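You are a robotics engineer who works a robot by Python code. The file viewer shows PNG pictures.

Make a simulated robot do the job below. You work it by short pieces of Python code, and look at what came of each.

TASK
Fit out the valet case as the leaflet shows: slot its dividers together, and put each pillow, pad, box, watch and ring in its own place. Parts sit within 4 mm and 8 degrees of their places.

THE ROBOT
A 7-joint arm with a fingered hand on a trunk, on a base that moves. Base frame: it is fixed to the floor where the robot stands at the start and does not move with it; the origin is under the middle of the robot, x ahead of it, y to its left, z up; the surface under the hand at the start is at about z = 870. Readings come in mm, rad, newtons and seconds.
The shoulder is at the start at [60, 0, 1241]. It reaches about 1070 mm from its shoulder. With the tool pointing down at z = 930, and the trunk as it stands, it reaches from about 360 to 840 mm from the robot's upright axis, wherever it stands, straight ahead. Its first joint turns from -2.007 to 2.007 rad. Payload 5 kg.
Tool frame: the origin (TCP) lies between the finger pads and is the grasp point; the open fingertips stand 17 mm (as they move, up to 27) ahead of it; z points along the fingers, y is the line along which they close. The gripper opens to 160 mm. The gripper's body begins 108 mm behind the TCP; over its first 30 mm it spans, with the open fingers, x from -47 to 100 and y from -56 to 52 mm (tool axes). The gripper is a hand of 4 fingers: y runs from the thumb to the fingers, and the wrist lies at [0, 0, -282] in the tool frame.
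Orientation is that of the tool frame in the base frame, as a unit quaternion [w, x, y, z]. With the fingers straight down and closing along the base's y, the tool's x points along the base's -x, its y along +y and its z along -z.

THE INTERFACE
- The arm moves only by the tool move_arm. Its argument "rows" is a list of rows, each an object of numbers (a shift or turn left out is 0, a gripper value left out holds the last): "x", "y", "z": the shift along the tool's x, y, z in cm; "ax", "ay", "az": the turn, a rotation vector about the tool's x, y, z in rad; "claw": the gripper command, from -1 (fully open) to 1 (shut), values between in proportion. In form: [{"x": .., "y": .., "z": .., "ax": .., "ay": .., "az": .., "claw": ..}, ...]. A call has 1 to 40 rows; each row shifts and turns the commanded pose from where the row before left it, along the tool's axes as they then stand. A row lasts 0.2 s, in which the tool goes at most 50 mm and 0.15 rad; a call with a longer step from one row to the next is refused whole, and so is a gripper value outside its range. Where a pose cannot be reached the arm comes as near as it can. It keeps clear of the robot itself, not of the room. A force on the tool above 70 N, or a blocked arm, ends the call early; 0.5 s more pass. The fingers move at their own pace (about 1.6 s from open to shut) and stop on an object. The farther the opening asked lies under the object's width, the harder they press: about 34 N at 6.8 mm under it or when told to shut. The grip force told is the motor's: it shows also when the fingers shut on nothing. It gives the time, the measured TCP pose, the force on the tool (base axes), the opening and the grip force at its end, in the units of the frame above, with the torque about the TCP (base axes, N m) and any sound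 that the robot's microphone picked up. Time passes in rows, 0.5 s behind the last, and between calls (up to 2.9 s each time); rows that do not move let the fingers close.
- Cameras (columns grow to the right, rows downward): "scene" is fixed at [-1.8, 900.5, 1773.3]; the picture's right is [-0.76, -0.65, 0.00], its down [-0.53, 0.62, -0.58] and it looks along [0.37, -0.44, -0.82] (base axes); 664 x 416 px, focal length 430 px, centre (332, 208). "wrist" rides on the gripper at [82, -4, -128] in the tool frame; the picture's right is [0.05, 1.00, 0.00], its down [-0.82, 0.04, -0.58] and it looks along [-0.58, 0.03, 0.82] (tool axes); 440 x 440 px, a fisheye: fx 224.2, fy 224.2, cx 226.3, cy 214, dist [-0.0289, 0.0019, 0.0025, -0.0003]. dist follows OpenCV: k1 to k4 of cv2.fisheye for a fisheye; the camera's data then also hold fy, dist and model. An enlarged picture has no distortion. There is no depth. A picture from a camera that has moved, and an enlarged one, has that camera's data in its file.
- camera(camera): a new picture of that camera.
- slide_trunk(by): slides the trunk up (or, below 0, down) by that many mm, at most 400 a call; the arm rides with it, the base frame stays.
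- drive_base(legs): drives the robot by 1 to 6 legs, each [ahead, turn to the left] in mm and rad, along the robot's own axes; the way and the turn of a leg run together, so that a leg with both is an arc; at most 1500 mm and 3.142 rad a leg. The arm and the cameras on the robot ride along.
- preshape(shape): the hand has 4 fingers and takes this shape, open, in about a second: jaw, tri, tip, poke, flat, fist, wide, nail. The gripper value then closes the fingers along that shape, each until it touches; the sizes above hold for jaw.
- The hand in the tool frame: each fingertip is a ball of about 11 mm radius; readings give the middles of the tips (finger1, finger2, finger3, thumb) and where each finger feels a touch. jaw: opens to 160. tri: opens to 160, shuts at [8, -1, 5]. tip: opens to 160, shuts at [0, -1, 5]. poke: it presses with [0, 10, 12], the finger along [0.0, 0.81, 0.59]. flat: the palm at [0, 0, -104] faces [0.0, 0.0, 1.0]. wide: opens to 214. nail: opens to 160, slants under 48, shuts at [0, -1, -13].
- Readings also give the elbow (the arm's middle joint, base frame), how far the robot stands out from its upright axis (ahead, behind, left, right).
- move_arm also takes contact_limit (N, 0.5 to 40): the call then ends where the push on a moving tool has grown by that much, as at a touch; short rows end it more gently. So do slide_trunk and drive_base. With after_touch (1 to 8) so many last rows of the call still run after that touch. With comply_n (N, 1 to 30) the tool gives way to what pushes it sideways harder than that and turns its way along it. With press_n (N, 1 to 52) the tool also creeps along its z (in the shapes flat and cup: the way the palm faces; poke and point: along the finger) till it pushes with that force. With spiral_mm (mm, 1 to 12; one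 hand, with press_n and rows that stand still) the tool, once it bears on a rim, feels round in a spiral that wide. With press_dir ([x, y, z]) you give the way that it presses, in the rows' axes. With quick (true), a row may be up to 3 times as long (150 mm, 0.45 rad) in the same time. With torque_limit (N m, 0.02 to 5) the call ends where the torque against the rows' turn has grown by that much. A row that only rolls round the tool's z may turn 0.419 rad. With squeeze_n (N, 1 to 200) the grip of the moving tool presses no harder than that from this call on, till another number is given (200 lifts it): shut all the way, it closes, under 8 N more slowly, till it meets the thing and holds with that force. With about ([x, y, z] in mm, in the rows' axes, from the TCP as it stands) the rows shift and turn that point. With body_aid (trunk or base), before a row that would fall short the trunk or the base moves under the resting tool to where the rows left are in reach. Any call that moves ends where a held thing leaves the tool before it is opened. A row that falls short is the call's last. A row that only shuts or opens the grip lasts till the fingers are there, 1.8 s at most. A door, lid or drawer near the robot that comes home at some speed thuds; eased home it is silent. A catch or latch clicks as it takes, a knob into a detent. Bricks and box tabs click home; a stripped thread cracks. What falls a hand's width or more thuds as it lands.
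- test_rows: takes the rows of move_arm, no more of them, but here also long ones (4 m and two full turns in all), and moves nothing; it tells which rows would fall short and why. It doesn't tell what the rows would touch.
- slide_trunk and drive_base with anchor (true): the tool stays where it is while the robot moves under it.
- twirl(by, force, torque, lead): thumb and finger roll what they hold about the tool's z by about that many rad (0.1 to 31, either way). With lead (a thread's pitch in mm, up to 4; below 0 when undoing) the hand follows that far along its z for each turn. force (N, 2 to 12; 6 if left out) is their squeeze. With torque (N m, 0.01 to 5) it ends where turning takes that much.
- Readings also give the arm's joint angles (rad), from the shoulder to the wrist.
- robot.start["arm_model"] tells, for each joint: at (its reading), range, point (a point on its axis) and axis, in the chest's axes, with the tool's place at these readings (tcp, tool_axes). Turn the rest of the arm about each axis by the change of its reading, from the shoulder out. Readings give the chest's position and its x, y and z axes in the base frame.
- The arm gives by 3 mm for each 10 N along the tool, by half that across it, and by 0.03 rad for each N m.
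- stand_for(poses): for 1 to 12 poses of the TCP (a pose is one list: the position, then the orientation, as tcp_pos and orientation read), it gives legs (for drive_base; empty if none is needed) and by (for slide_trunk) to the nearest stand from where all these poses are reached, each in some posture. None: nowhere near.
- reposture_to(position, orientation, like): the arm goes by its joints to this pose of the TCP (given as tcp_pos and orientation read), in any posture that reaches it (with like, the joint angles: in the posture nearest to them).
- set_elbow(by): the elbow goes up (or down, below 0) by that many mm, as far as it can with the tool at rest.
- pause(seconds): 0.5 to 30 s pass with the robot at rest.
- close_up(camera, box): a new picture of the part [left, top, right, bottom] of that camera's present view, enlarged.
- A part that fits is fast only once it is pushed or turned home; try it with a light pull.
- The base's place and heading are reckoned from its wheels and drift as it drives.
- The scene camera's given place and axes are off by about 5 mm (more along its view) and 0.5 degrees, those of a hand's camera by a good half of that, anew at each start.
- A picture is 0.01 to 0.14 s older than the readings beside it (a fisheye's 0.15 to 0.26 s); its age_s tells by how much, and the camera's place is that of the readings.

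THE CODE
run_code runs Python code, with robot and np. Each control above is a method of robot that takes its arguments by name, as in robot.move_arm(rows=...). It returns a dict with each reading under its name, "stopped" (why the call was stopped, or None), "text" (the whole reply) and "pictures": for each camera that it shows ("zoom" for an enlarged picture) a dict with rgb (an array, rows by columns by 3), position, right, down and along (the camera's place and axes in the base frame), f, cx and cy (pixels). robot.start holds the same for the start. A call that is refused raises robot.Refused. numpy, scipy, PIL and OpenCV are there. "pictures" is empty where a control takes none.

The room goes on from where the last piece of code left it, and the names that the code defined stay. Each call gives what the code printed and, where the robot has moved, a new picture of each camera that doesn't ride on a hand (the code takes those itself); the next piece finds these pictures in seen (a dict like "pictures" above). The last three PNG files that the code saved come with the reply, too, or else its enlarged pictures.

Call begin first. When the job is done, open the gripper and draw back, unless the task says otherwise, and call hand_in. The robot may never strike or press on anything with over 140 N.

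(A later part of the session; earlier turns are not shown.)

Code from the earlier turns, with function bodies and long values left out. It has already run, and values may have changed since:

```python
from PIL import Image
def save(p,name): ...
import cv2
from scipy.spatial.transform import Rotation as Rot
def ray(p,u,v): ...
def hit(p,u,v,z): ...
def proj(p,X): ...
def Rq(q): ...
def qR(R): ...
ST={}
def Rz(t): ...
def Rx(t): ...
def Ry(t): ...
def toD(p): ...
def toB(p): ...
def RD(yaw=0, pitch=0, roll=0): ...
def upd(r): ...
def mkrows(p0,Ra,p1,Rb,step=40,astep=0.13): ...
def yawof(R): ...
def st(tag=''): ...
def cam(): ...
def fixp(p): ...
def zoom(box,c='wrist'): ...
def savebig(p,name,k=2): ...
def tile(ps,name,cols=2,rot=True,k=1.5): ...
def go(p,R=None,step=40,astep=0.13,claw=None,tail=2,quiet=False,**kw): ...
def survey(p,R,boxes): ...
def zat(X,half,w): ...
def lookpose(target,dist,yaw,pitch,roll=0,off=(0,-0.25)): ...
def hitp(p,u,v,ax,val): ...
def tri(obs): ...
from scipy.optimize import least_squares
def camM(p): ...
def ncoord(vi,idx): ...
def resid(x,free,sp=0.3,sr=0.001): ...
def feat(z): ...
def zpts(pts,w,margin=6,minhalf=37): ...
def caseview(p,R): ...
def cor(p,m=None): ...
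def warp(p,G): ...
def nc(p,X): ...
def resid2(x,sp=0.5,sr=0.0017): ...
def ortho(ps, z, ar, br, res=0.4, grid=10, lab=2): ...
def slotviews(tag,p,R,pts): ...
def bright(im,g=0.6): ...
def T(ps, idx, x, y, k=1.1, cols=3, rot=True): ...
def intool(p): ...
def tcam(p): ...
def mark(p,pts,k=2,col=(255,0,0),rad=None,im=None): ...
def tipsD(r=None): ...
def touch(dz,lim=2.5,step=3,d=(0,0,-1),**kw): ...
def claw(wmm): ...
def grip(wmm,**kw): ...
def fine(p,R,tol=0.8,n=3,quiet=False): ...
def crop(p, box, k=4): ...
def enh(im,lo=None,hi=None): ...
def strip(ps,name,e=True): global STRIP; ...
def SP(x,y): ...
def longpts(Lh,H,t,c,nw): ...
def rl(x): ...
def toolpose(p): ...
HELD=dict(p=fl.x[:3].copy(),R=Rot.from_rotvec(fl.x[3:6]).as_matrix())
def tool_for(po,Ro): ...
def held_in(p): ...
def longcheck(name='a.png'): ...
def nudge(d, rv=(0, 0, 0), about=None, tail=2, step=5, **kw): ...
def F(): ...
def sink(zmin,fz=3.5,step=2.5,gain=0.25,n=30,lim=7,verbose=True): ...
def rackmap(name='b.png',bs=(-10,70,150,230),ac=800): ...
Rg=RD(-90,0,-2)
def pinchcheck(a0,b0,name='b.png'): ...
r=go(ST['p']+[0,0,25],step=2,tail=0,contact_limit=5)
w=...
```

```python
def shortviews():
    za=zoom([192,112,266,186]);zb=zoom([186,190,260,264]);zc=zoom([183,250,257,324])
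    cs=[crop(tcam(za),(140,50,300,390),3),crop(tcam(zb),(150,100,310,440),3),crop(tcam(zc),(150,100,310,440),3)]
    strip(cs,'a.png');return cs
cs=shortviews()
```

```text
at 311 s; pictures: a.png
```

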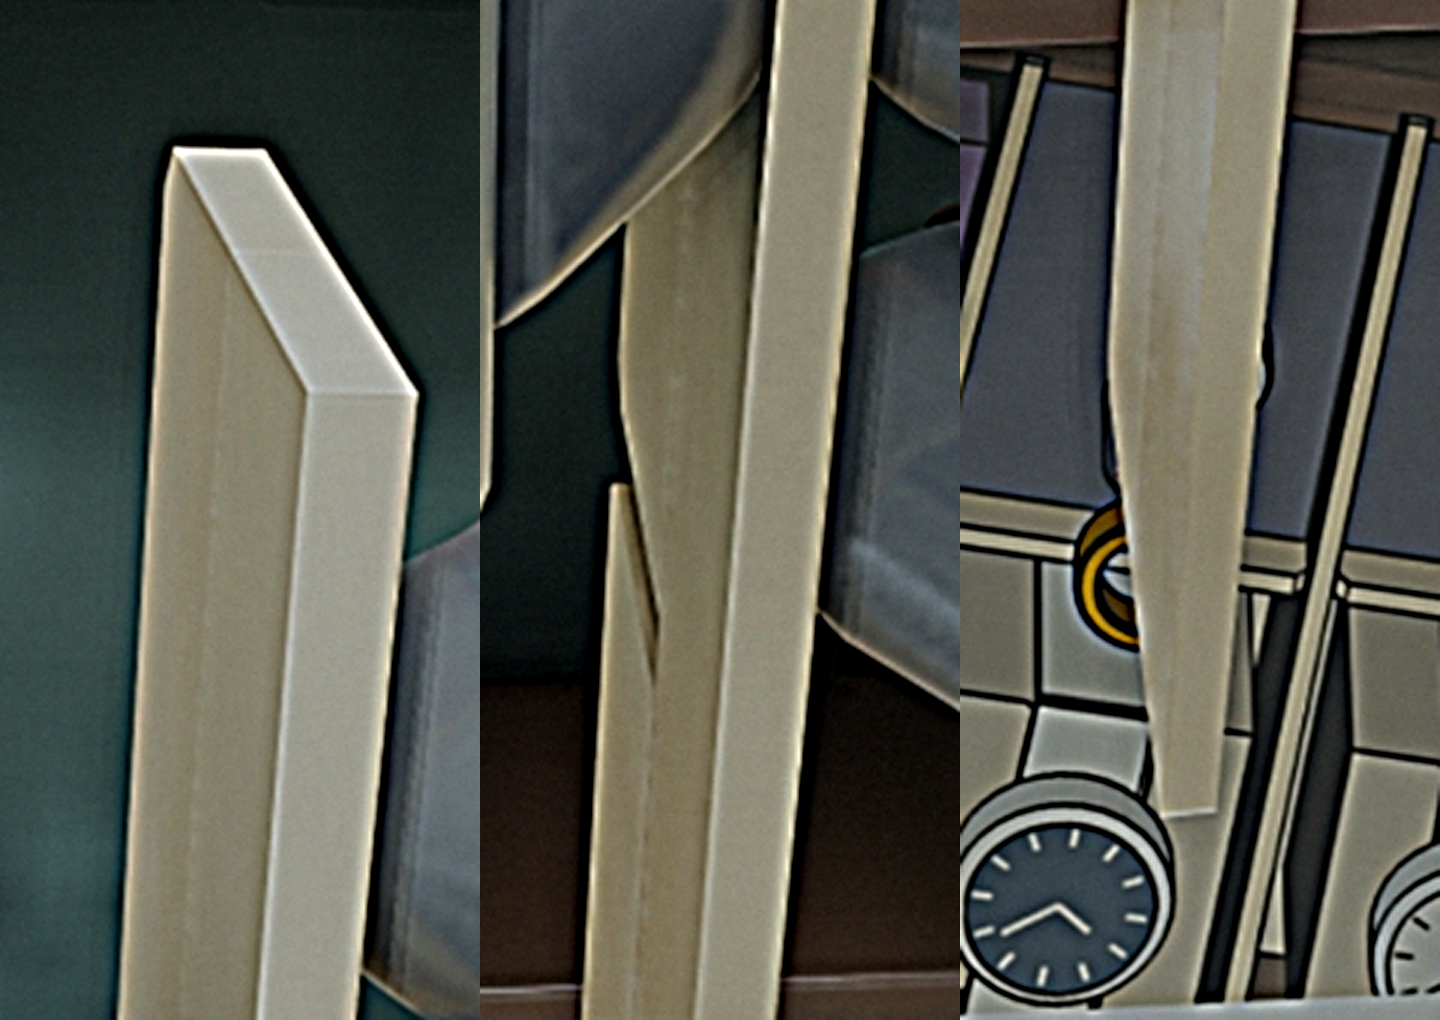

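```python
def fitshort(pts,lines=(),x0=(-48,0,-4,0.1,0,0),free=False):
    def res_(x):
        Lh=98;H,t,c,nw=x[6:] if free else SD;h=t/2
        R=Rot.from_rotvec(x[3:6]).as_matrix();o=[]
        env=dict(L=Lh,H=H,h=h,c=c,nw=nw)
        for (u,v),X in pts:
            p,u,v=SP(u,v);d=proj(p,x[:3]+R@np.array(eval(X,env),float))[0]-[u,v];o+=[d[0],d[1]*0.4]
        for (u,v),X in lines:
            p,u,v=SP(u,v);y,z=eval(X,env);A,B=proj(p,x[:3]+np.array([[60,y,z],[-60,y,z]])@R.T);n=np.array([B[1]-A[1],A[0]-B[0]]);n/=np.linalg.norm(n);o.append(n@(np.array([u,v])-A))
        return np.array(o)
    f=least_squares(res_,list(x0)+([36,3.9,2,2.6] if free else []),loss='soft_l1',f_scale=3)
    print(f.x[:3].round(2),np.degrees(f.x[3:6]).round(2),f.x[6:].round(2));print(f.fun.round(0))
    HELD['p']=f.x[:3].copy();HELD['R']=Rot.from_rotvec(f.x[3:6]).as_matrix()
    return f
pts=[((309,392),'L,-h,0'),((416,392),'L,h,0'),((174,148),'L,-h,H-c'),((266,149),'L,h,H-c'),((233,252),'L,-h,H/2'),((165,185),'L-c,-h,H'),((620,365),'nw+c,-h,H'),((611,484),'-nw-c,-h,H'),((655,680),'-nw,-h,H/2'),((1165,815),'-L,-h,0'),((1217,811),'-L,h,0'),((1111,365),'-L,-h,H-c')]
lines=[((257,1015),'-h,0'),((360,1000),'h,0'),((778,5),'-h,0'),((873,5),'h,0'),((694,1015),'-h,0'),((777,1015),'h,0'),((119,1015),'-h,H'),((583,1015),'-h,H')]
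fs=fitshort(pts,lines,free=True);SD=fs.x[6:].copy()
def shortcheck(b0,name='a.png',zt=919):
    w=cam();W=cor(w)
    zn=zat([428,b0,zt],18,W);zm=zat([523,b0,zt],18,W);zf=zat([618,b0,zt],16,W)
    po,Rr=held_in(zn)
    Xs=[po+Rr@[x,0,SD[0]] for x in(98,0,-98)]
    print('near',Xs[0].round(2),'far',Xs[2].round(2),'lean deg',np.degrees(np.arcsin(Rr[1,2])).round(2))
    ims=[]
    for z,a,X in zip((zn,zm,zf),(427,523,619),Xs):
        q=dict(z);q['rgb']=bright(z['rgb'],0.7)
        im=ortho(q,zt,(a-13,a+13),(b0-10,b0+10),res=0.04,grid=1,lab=2)
        for db in(-1.95,1.95):
            y=int((a+13-X[0])/0.04);x=int((b0+10-X[1]-db)/0.04);cv2.drawMarker(im,(x,y),(255,0,0),0,14,1)
        ims.append(im)
    tile(ims,name,cols=3,rot=False,k=1)
    return zn,zm,zf
tp,Rt=tool_for([523,528,919+36+6],RD(0));print(tp)
fine(tp,Rt,tol=1.2)
zz=shortcheck(528);tile(zz,'b.png',cols=3,rot=False,k=1.1)
```

```text
[-48.89  -0.78  -2.34] [8.12 0.37 0.78] [35.28  3.89  1.95  2.18]
[-1.  0.  1.  1.  0. -0. -1.  0. -2. -0.  0. -1. -0. -1.  2. -2.  0.  1.
 -4. -1. -0. -1. -0. 11. -1.  3. -0. -3. -2.  0. -0. -0.]
[474.115 528.46  958.432]
 p [473.9 528.4 957.8] yaw 0.9 z [ 0.008  0.138 -0.99 ] F [ 0.3  0.1 -0.3] w 0.3 g 14.1 stop None
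near [424.14 528.02 926.09] far [620.14 527.99 926.63] lean deg -0.18
at 314 s; pictures: scene, a.png, b.png
```

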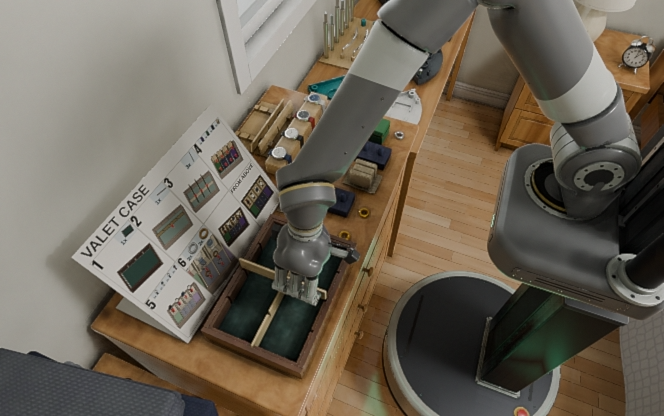

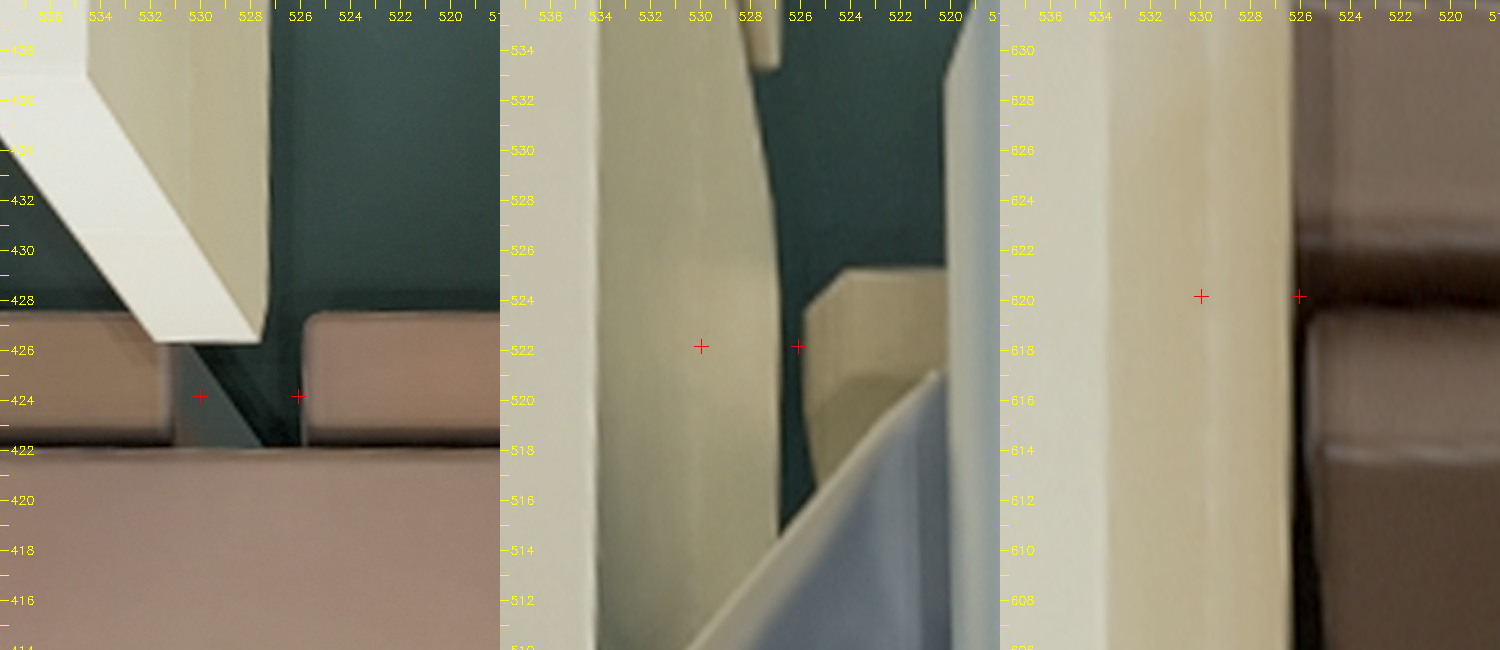

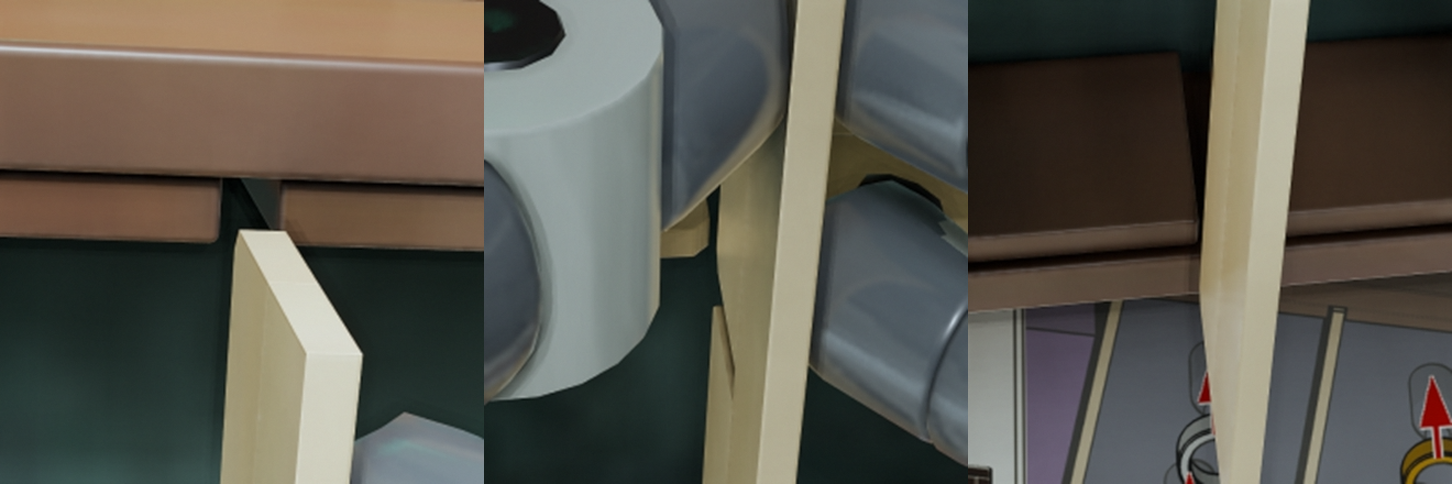

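```python
nudge([-0.8,0.5,-4])
zz=shortcheck(528)
```

```text
p [474.1 530.2 954.5] yaw 0.9 z [ 0.008  0.138 -0.99 ] F [ 0.7  0.  -0.2] w 0.3 g 13.8 stop None
near [425.6  530.18 921.35] far [621.59 530.09 922.19] lean deg -0.16
at 315 s; pictures: scene, a.png
```

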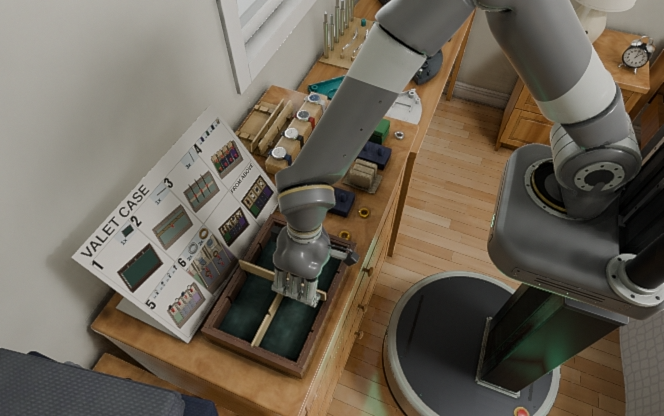

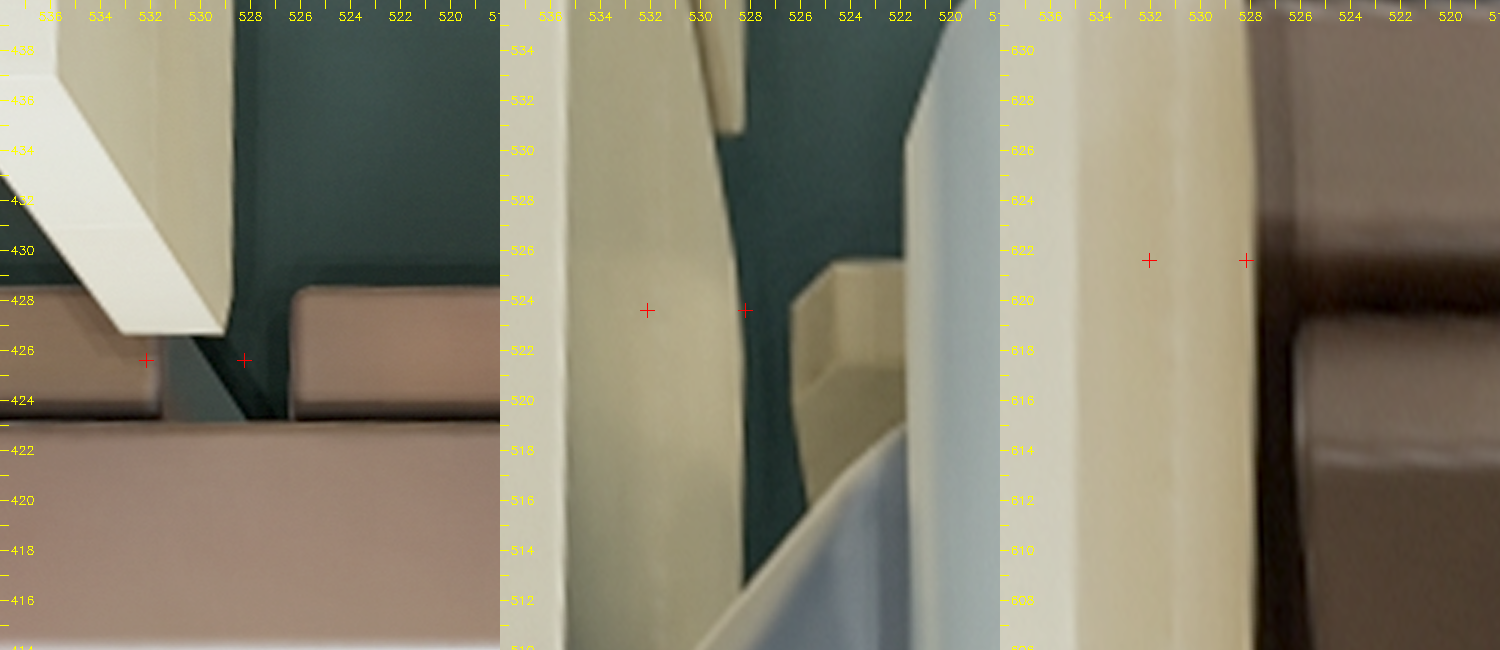

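```python
nudge([-1.2,-1.1,-0.5])
zz=shortcheck(528)
```

```text
p [472.5 529.1 954. ] yaw 0.9 z [ 0.008  0.138 -0.99 ] F [ 0.5 -0.5  0.1] w 0.3 g 14.1 stop None
near [423.19 528.82 920.77] far [619.19 528.78 921.67] lean deg -0.15
at 315 s; pictures: scene, a.png
```

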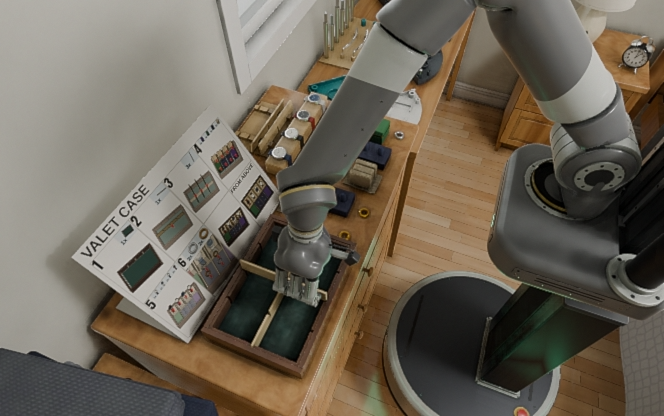

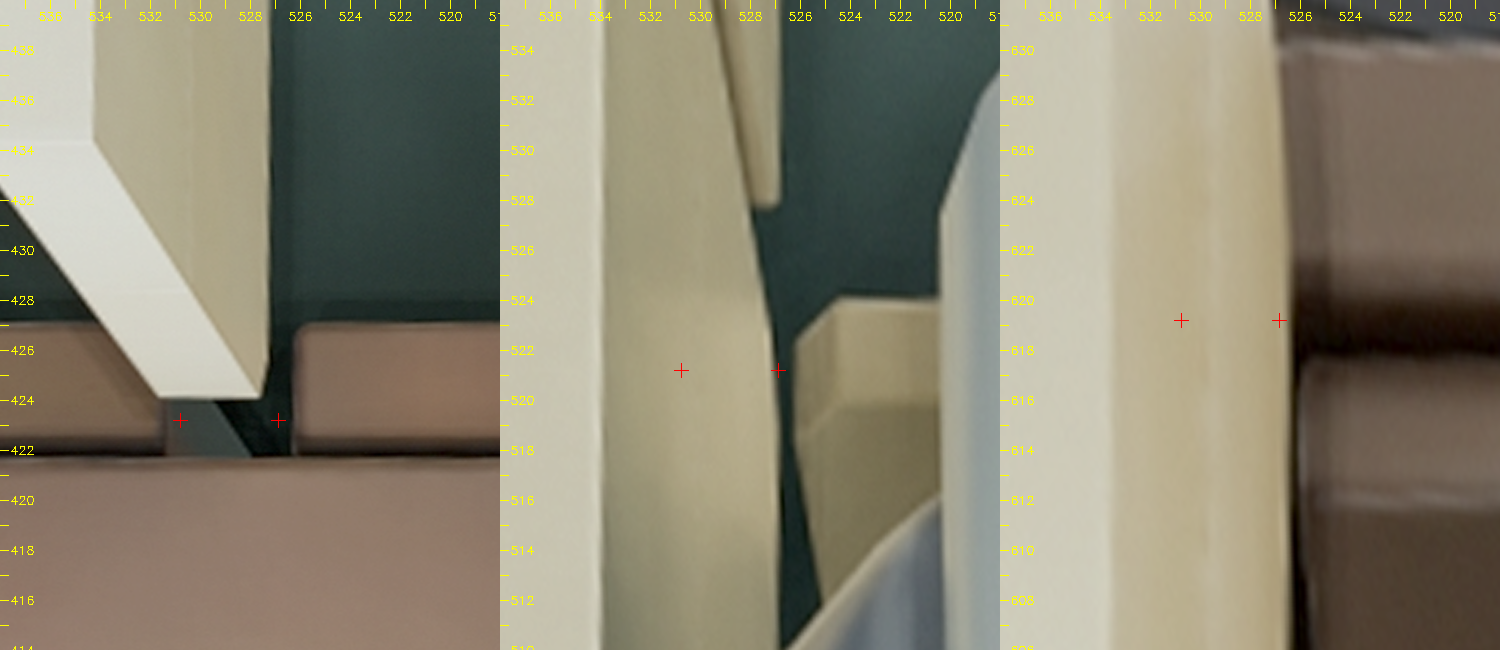

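```python
r=sink(912,fz=2.5,step=2.0,n=26,lim=5)
w=cam();savebig(w,'b.png');cs=shortviews()
```

```text
[472.9 527.7 952.1] [0.1 0.3 0.2] [0.01 0.01 0.01] 0.3 
[475.  528.3 950.2] [-0.3 -0.2 -0.4] [-0.03  0.01  0.03] 0.3 
[473.2 528.5 948.3] [-0.4  0.1 -0.4] [ 0.01 -0.   -0.03] 0.3 
[472.9 528.3 945.3] [-0.   0.1  0.2] [-0.02 -0.   -0.01] 0.3 
[472.1 527.7 943.7] [-0.5 -0.1  0.2] [-0.02  0.01  0.04] 0.3 
[471.9 529.4 941.2] [ 0.  -0.2  0.3] [-0.01 -0.04  0.01] 0.3 
[472.7 527.1 939.4] [0.1 0.1 0.2] [ 0.03  0.01 -0.02] 0.3 
[472.9 526.6 938.9] [-0.2  0.9  0.1] [-0.02  0.03  0.03] 0.3 
[473.7 528.4 935.3] [ 0.2  0.6 -0.2] [-0.01  0.03  0.  ] 0.3 
[473.7 527.2 933.8] [-0.1  0.6 -0.4] [0.03 0.04 0.02] 0.3 
[472.3 528.  932.9] [ 0.2  0.5 -0.4] [-0.   -0.01  0.02] 0.3 
[472.6 528.8 930. ] [ 0.   0.3 -0. ] [ 0.   -0.02  0.03] 0.3 
[474.4 527.3 928.2] [ 0.1 -0.2  0.1] [ 0.02 -0.01  0.03] 0.3 
[472.  528.8 926.1] [-0.   0.1 -0.4] [-0.01  0.04  0.02] 0.3 
[472.9 528.1 924.8] [-0.3  1.1 -0.4] [0.01 0.01 0.02] 0.3 
[471.6 528.  921.1] [0.2 0.4 0. ] [-0.01  0.01  0.02] 0.3 
[473.7 528.7 918.8] [-0.2 -0.1 -0.3] [-0.03 -0.01  0.01] 0.3 
[472.2 528.9 917.2] [-0.  -0.4  0.1] [ 0.02 -0.01  0.03] 0.3 
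[474.9 529.5 916.2] [-0.  -0.6  0.8] [-0.03  0.02  0.  ] 0.3 
[475.  529.7 915.9] [-0.3 -0.3  4.9] [-0.03  0.05  0.  ] 0.3
at 336 s; pictures: scene, b.png, a.png
```

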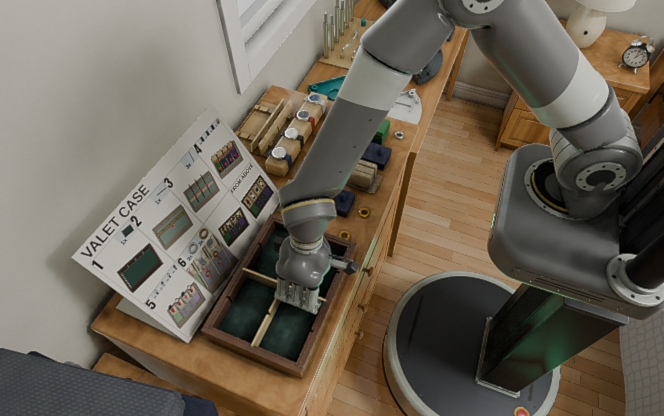

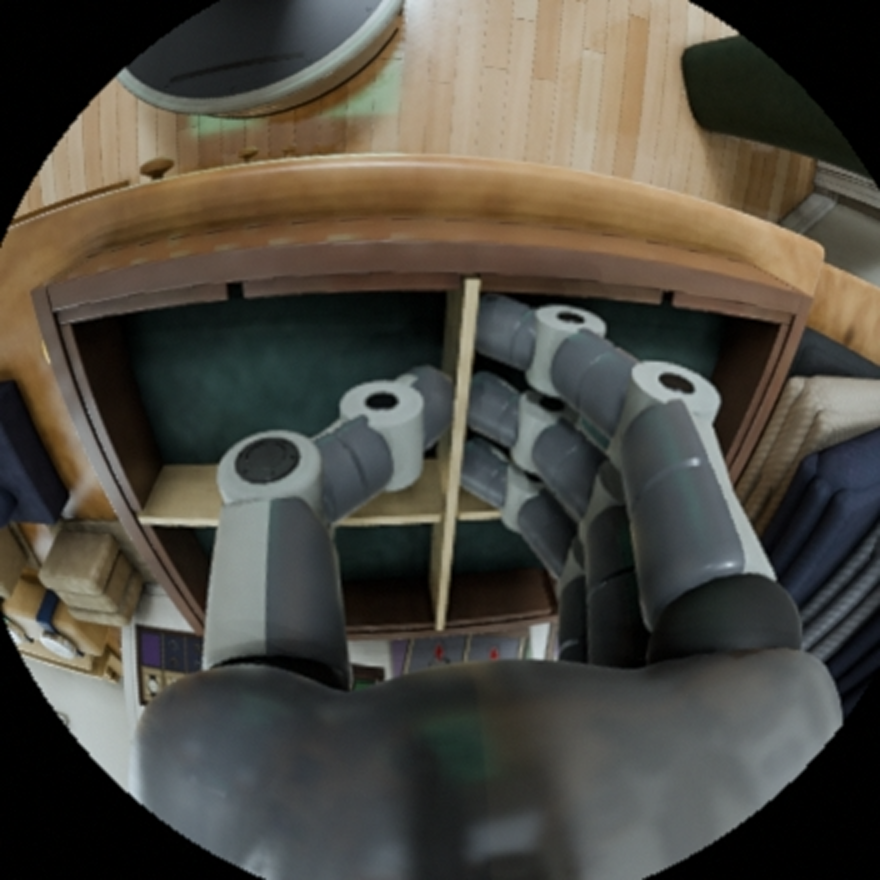

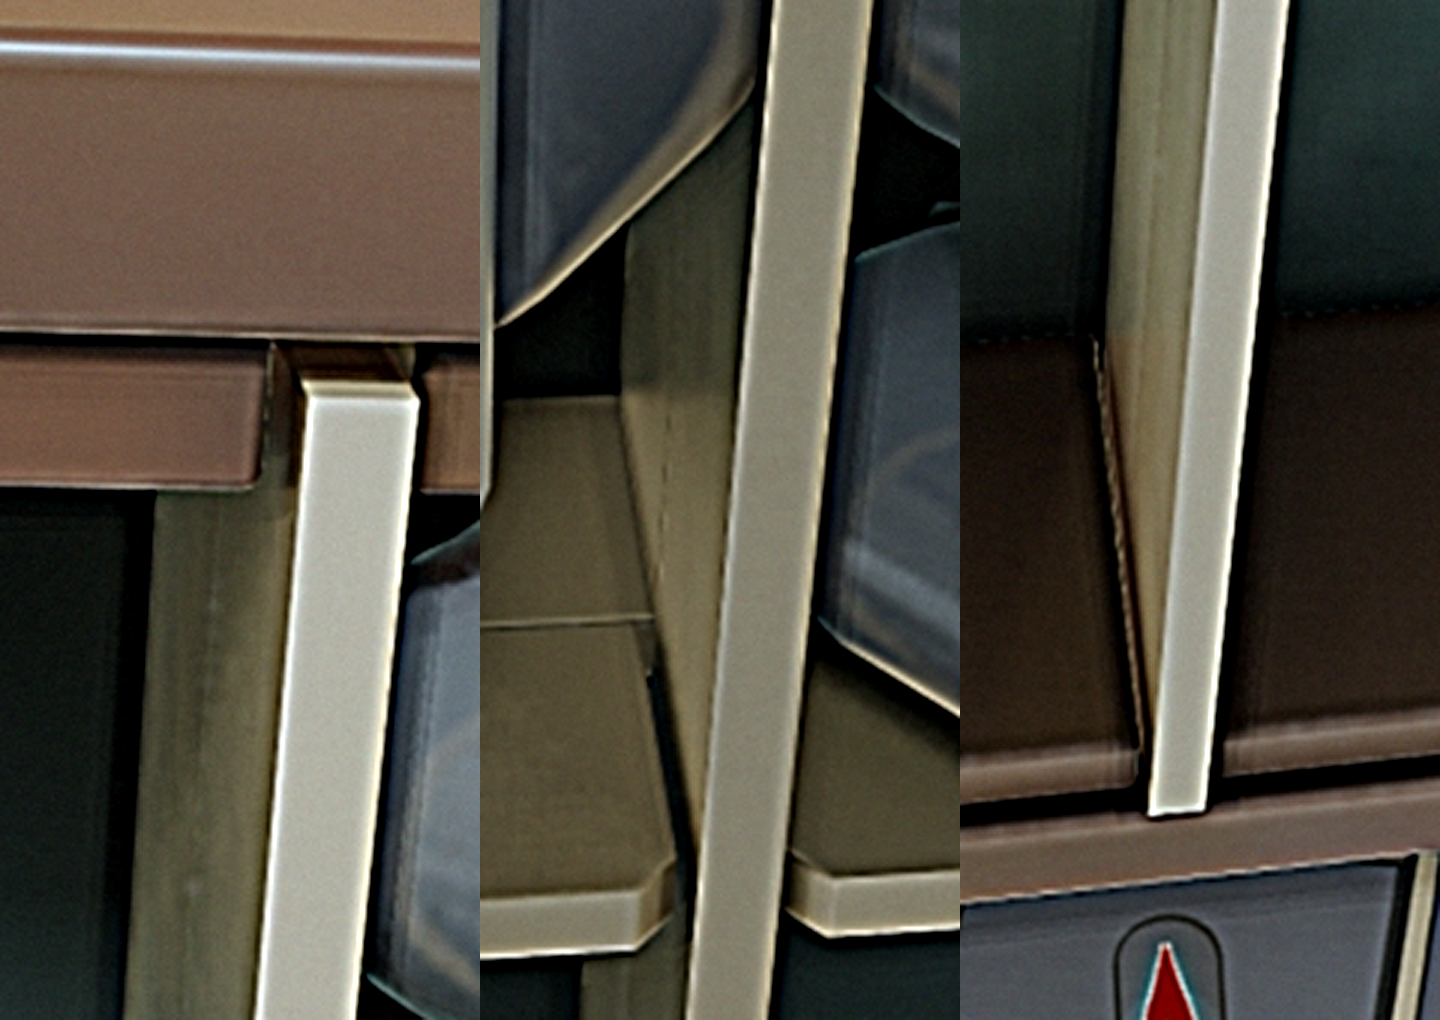

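```python
nudge([0,0,1.2]);grip(14);nudge([0,0,45],step=10)
go([560,380,1010],RD(-30),quiet=True)
go([700,150,1010],RD(-90),quiet=True);grip(20);grip(9)
Rg=RD(-90,0,-2)
go([795,132,960],Rg,quiet=True)
fine([798,132,938],Rg,tol=1.2)
pinchcheck(800,125)
```

```text
p [474.9 529.3 916. ] yaw 1.0 z [ 0.008  0.138 -0.99 ] F [0.6 0.5 3.2] w 0.3 g 14.0 stop None
 p [472.1 529.3 961.1] yaw 0.9 z [ 0.008  0.138 -0.99 ] F [-0.1 -0.1 -0.1] w 13.5 g 0.0 stop None
 p [798.5 132.  938.7] yaw -90.0 z [ 0.036  0.002 -0.999] F [ 0.1 -0.3 -0.3] w 8.3 g 0.1 stop None
tool [798.6 131.9 938.6]
at 348 s; pictures: scene, b.png
```

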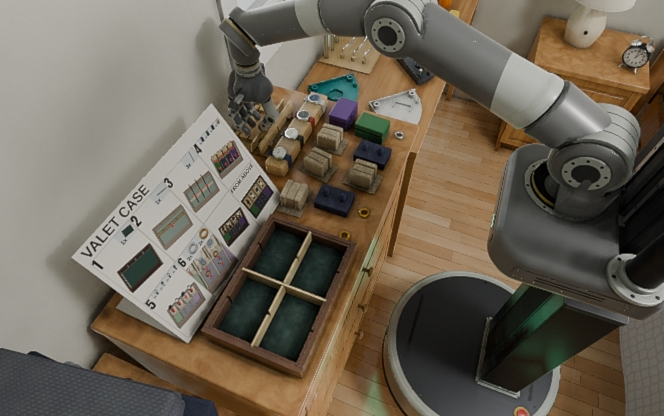

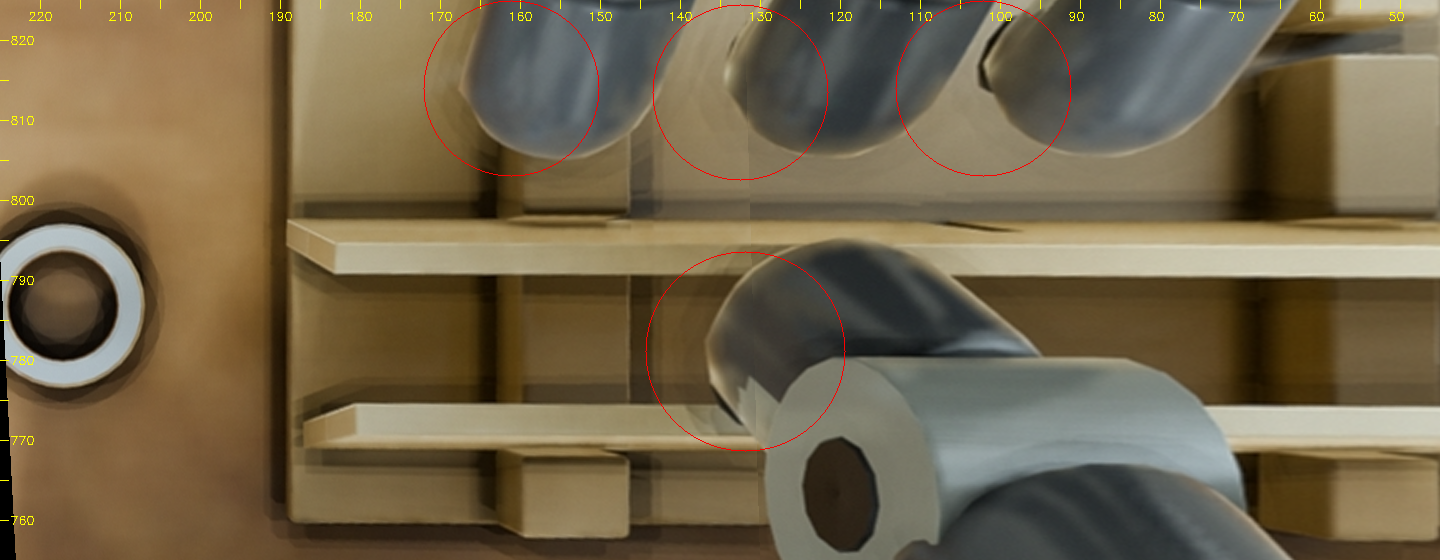

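```python
for d in([1.5,0,-13],[3,0,-5],[1.5,0,-6],[0,0,-5]):
    r=nudge(d,step=1.5,tail=0,contact_limit=2.5);print(r.get('touch'))
    if r['stopped']:break
w=cam();savebig(w,'a.png');savebig(zoom([150,120,290,260]),'b.png',1.5)
```

```text
p [799.  134.  924.7] yaw -90.0 z [ 0.036  0.002 -0.999] F [ 0.3 -0.1 -1. ] w 8.3 g 0.0 stop None
None
 p [803.3 132.2 919.8] yaw -90.0 z [ 0.036  0.002 -0.999] F [-0.  -0.7 -0.4] w 8.3 g 0.1 stop None
None
 p [805.2 133.6 915.1] yaw -90.0 z [ 0.036  0.002 -0.999] F [-0.7  0.3  0.2] w 8.4 g 0.1 stop None
[None, None, None, [0.1, -6.2, 7.0]]
 p [805.6 133.  910. ] yaw -90.0 z [ 0.036  0.002 -0.999] F [-0.5 -0.4 -0.4] w 8.2 g 0.0 stop None
[None, None, None, [-0.3, -5.0, 7.1]]
at 354 s; pictures: scene, a.png, b.png
```

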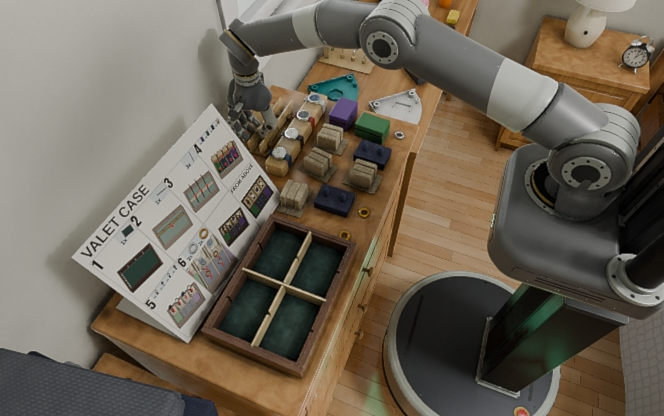

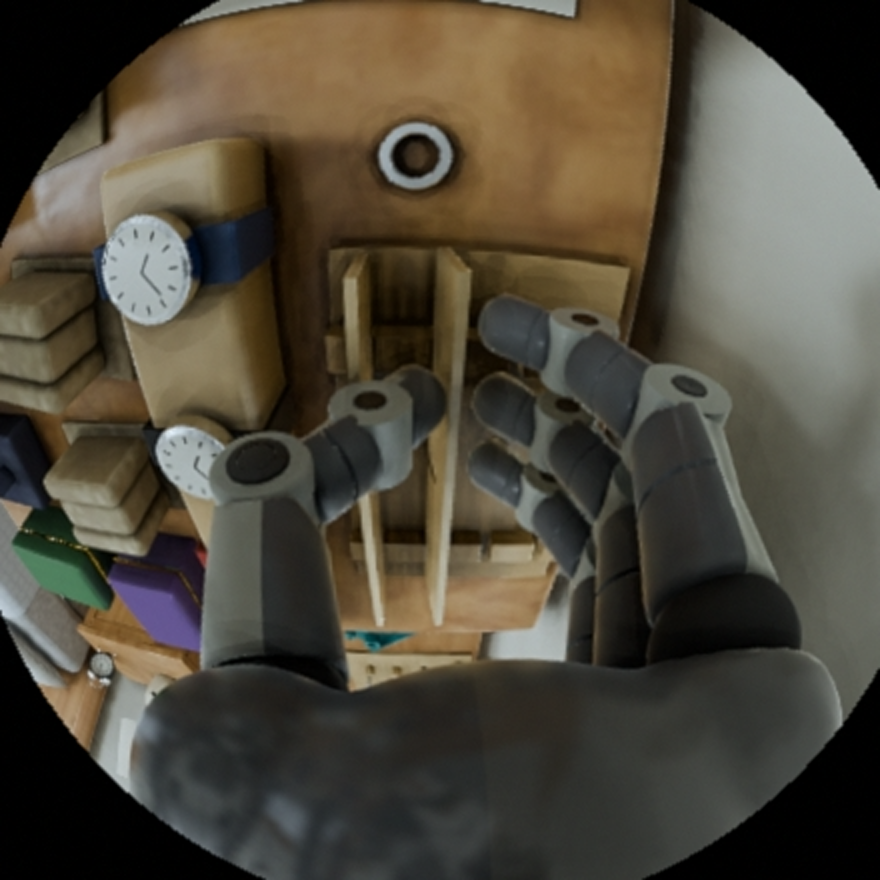

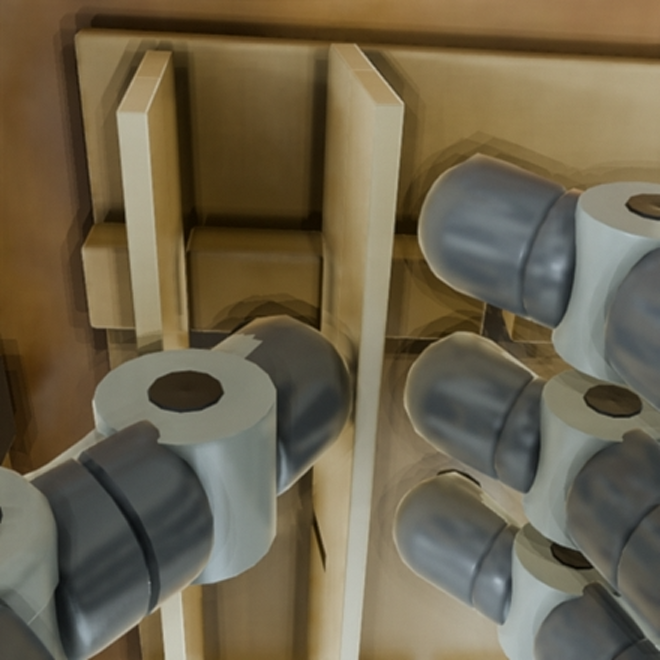

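```python
nudge([-1.8,0,-1],tail=1)
r=upd(robot.move_arm(rows=[dict(claw=claw(1.0)),{},{}],squeeze_n=14));st();print(r.get('touch'))
r=go(ST['p']+[0,0,25],step=2,tail=0,contact_limit=5);print(r.get('touch'))
w=cam();savebig(w,'b.png')
if not r['stopped'] and r.get('touch') and r['touch'][3]:
    go(ST['p']+[0,0,28],step=6,tail=0,contact_limit=6)
    go([770,130,995],step=15)
    go([620,170,1005],RD(-90,0,-5),step=25)
    go([540,400,1005],RD(-45,0,-5),step=25,astep=0.08)
    go([474,597,985],RD(0,0,-7),step=25,astep=0.08,tail=3)
    cs=shortviews();print(ST['r'].get('touch'))
```

```text
p [803.6 133.4 909.6] yaw -90.0 z [ 0.036  0.002 -0.999] F [-0.2 -0.6 -0.2] w 8.1 g 0.0 stop None
 p [803.3 133.3 909.4] yaw -90.0 z [ 0.036  0.002 -0.999] F [-0.2  0.1 -0.1] w 1.2 g 14.3 stop None
[[29.6, 1.8, 4.8], [0.7, 0.2, 4.3], [-29.8, 0.7, 4.8], [0.1, -2.7, 4.6]]
 p [804.7 132.  934.2] yaw -90.0 z [ 0.036  0.002 -0.999] F [-0.6  0.3  0. ] w 1.2 g 13.7 stop None
[[29.9, 1.6, 5.4], [-0.5, 0.5, 4.2], [-29.3, 1.6, 4.7], [-0.9, -3.6, 4.8]]
 p [803.5 133.5 963.3] yaw -90.0 z [ 0.036  0.002 -0.999] F [ 1.4 -0.2 -0.2] w 0.9 g 14.1 stop None
 p [770.8 130.5 994.3] yaw -90.0 z [ 0.038  0.003 -0.999] F [-0.3  0.3  0.2] w 0.9 g 13.6 stop None
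 p [ 620.5  169.  1003. ] yaw -90.1 z [ 0.083 -0.006 -0.996] F [-0.6  0.4 -0.6] w 0.7 g 14.1 stop None
 p [ 538.1  401.4 1008.5] yaw -45.0 z [ 0.061  0.061 -0.996] F [ 0.2  0.5 -0.1] w 0.7 g 13.8 stop None
 p [475.9 597.8 982.7] yaw 0.1 z [ 0.001  0.123 -0.992] F [ 0.1  0.3 -0.1] w 0.7 g 14.0 stop None
[[29.7, 1.1, 5.7], [0.8, 1.0, 5.0], [-30.5, 0.8, 5.3], [0.6, -2.8, 5.2]]
at 369 s; pictures: scene, b.png, a.png
```

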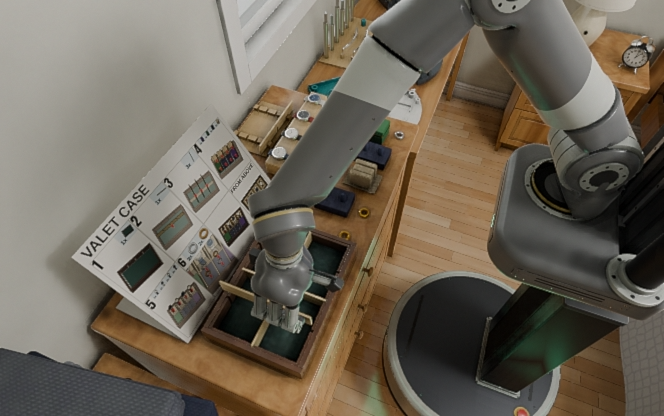

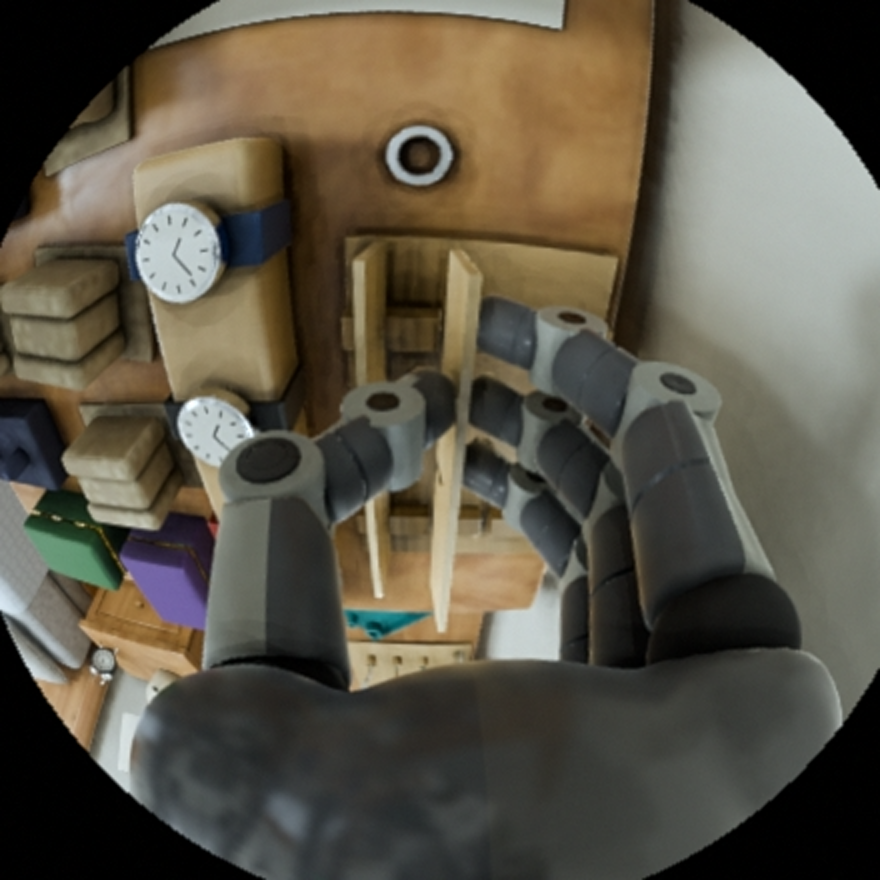

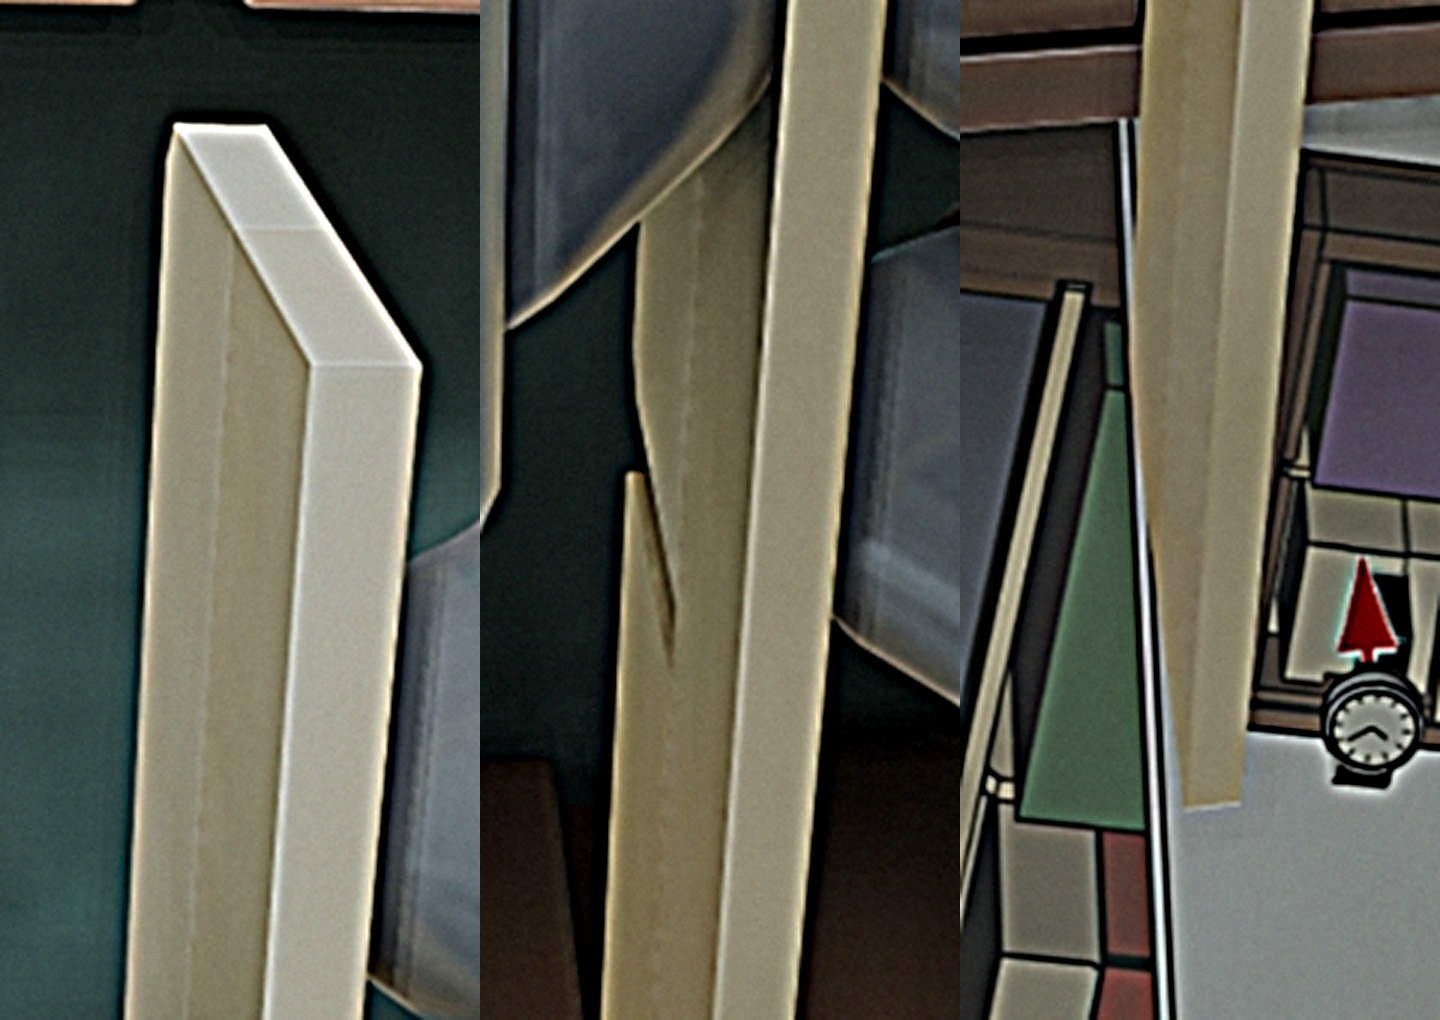

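```python
pts=[((312,364),'L,-h,0'),((420,365),'L,h,0'),((175,124),'L,-h,H-c'),((266,125),'L,h,H-c'),((235,228),'L,-h,H/2'),((167,160),'L-c,-h,H'),((634,350),'nw+c,-h,H'),((626,472),'-nw-c,-h,H'),((671,668),'-nw,-h,H/2'),((1186,809),'-L,-h,0'),((1240,803),'-L,h,0')]
lines=[((264,1015),'-h,0'),((366,1000),'h,0'),((788,5),'-h,0'),((885,5),'h,0'),((713,1015),'-h,0'),((796,1015),'h,0'),((126,1015),'-h,H'),((602,1015),'-h,H'),((1146,5),'-h,H')]
fs=fitshort(pts,lines)
tp,Rt=tool_for([522.5,597.8,919+36+4],RD(0));print(tp)
fine(tp,Rt,tol=1.2)
zz=shortcheck(598)
```

```text
[-47.9    0.04  -2.44] [8.21 0.31 0.34] []
[-0. -0.  1.  0.  0.  0.  0.  1. -2. -1. -0.  0. -0.  0.  2. -1.  1.  1.
 -2.  0. -0. -0.  0.  3. -1. -2. -2.  1.  1.  0.  0.]
[474.617 597.849 956.303]
 p [474.1 597.3 957. ] yaw 0.2 z [ 0.002  0.145 -0.989] F [-0.2 -0.   0.1] w 0.7 g 13.9 stop None
near [424.2  596.96 923.25] far [620.2  597.   923.19] lean deg 0.14
at 372 s; pictures: scene, a.png
```

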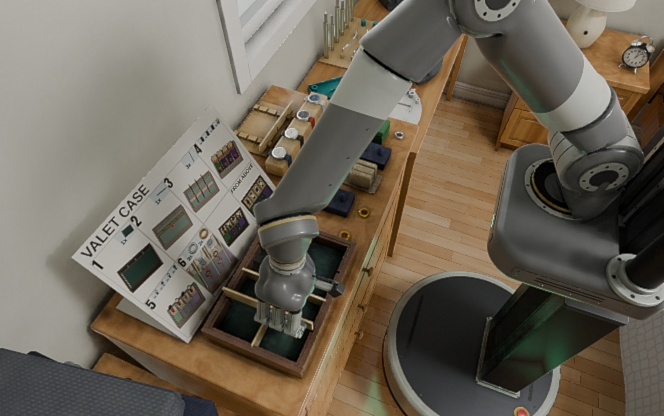

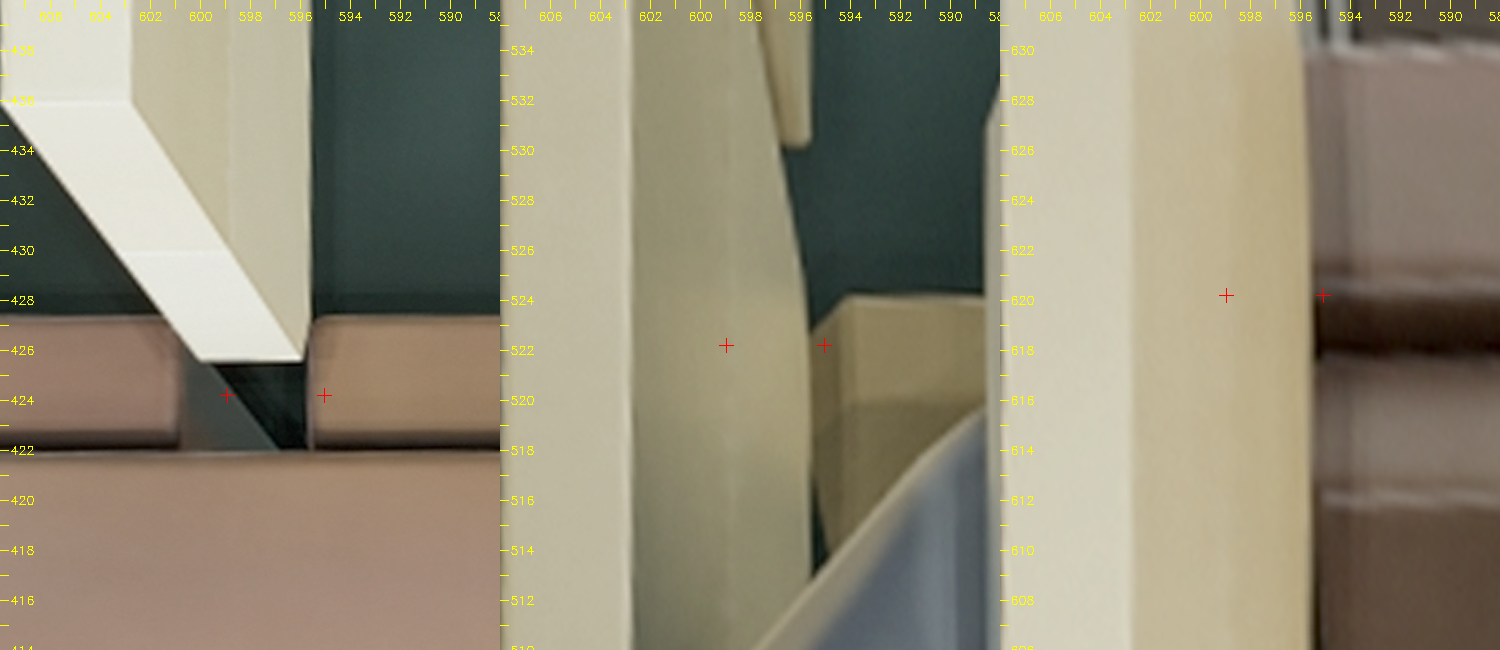

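```python
nudge([-0.8,1.2,-1.5])
zz=shortcheck(598)
```

```text
p [474.4 598.3 955.4] yaw 0.2 z [ 0.002  0.145 -0.989] F [ 0.2  0.  -0. ] w 0.7 g 14.2 stop None
near [423.74 597.58 922.42] far [619.74 597.59 922.11] lean deg 0.18
at 373 s; pictures: scene, a.png
```

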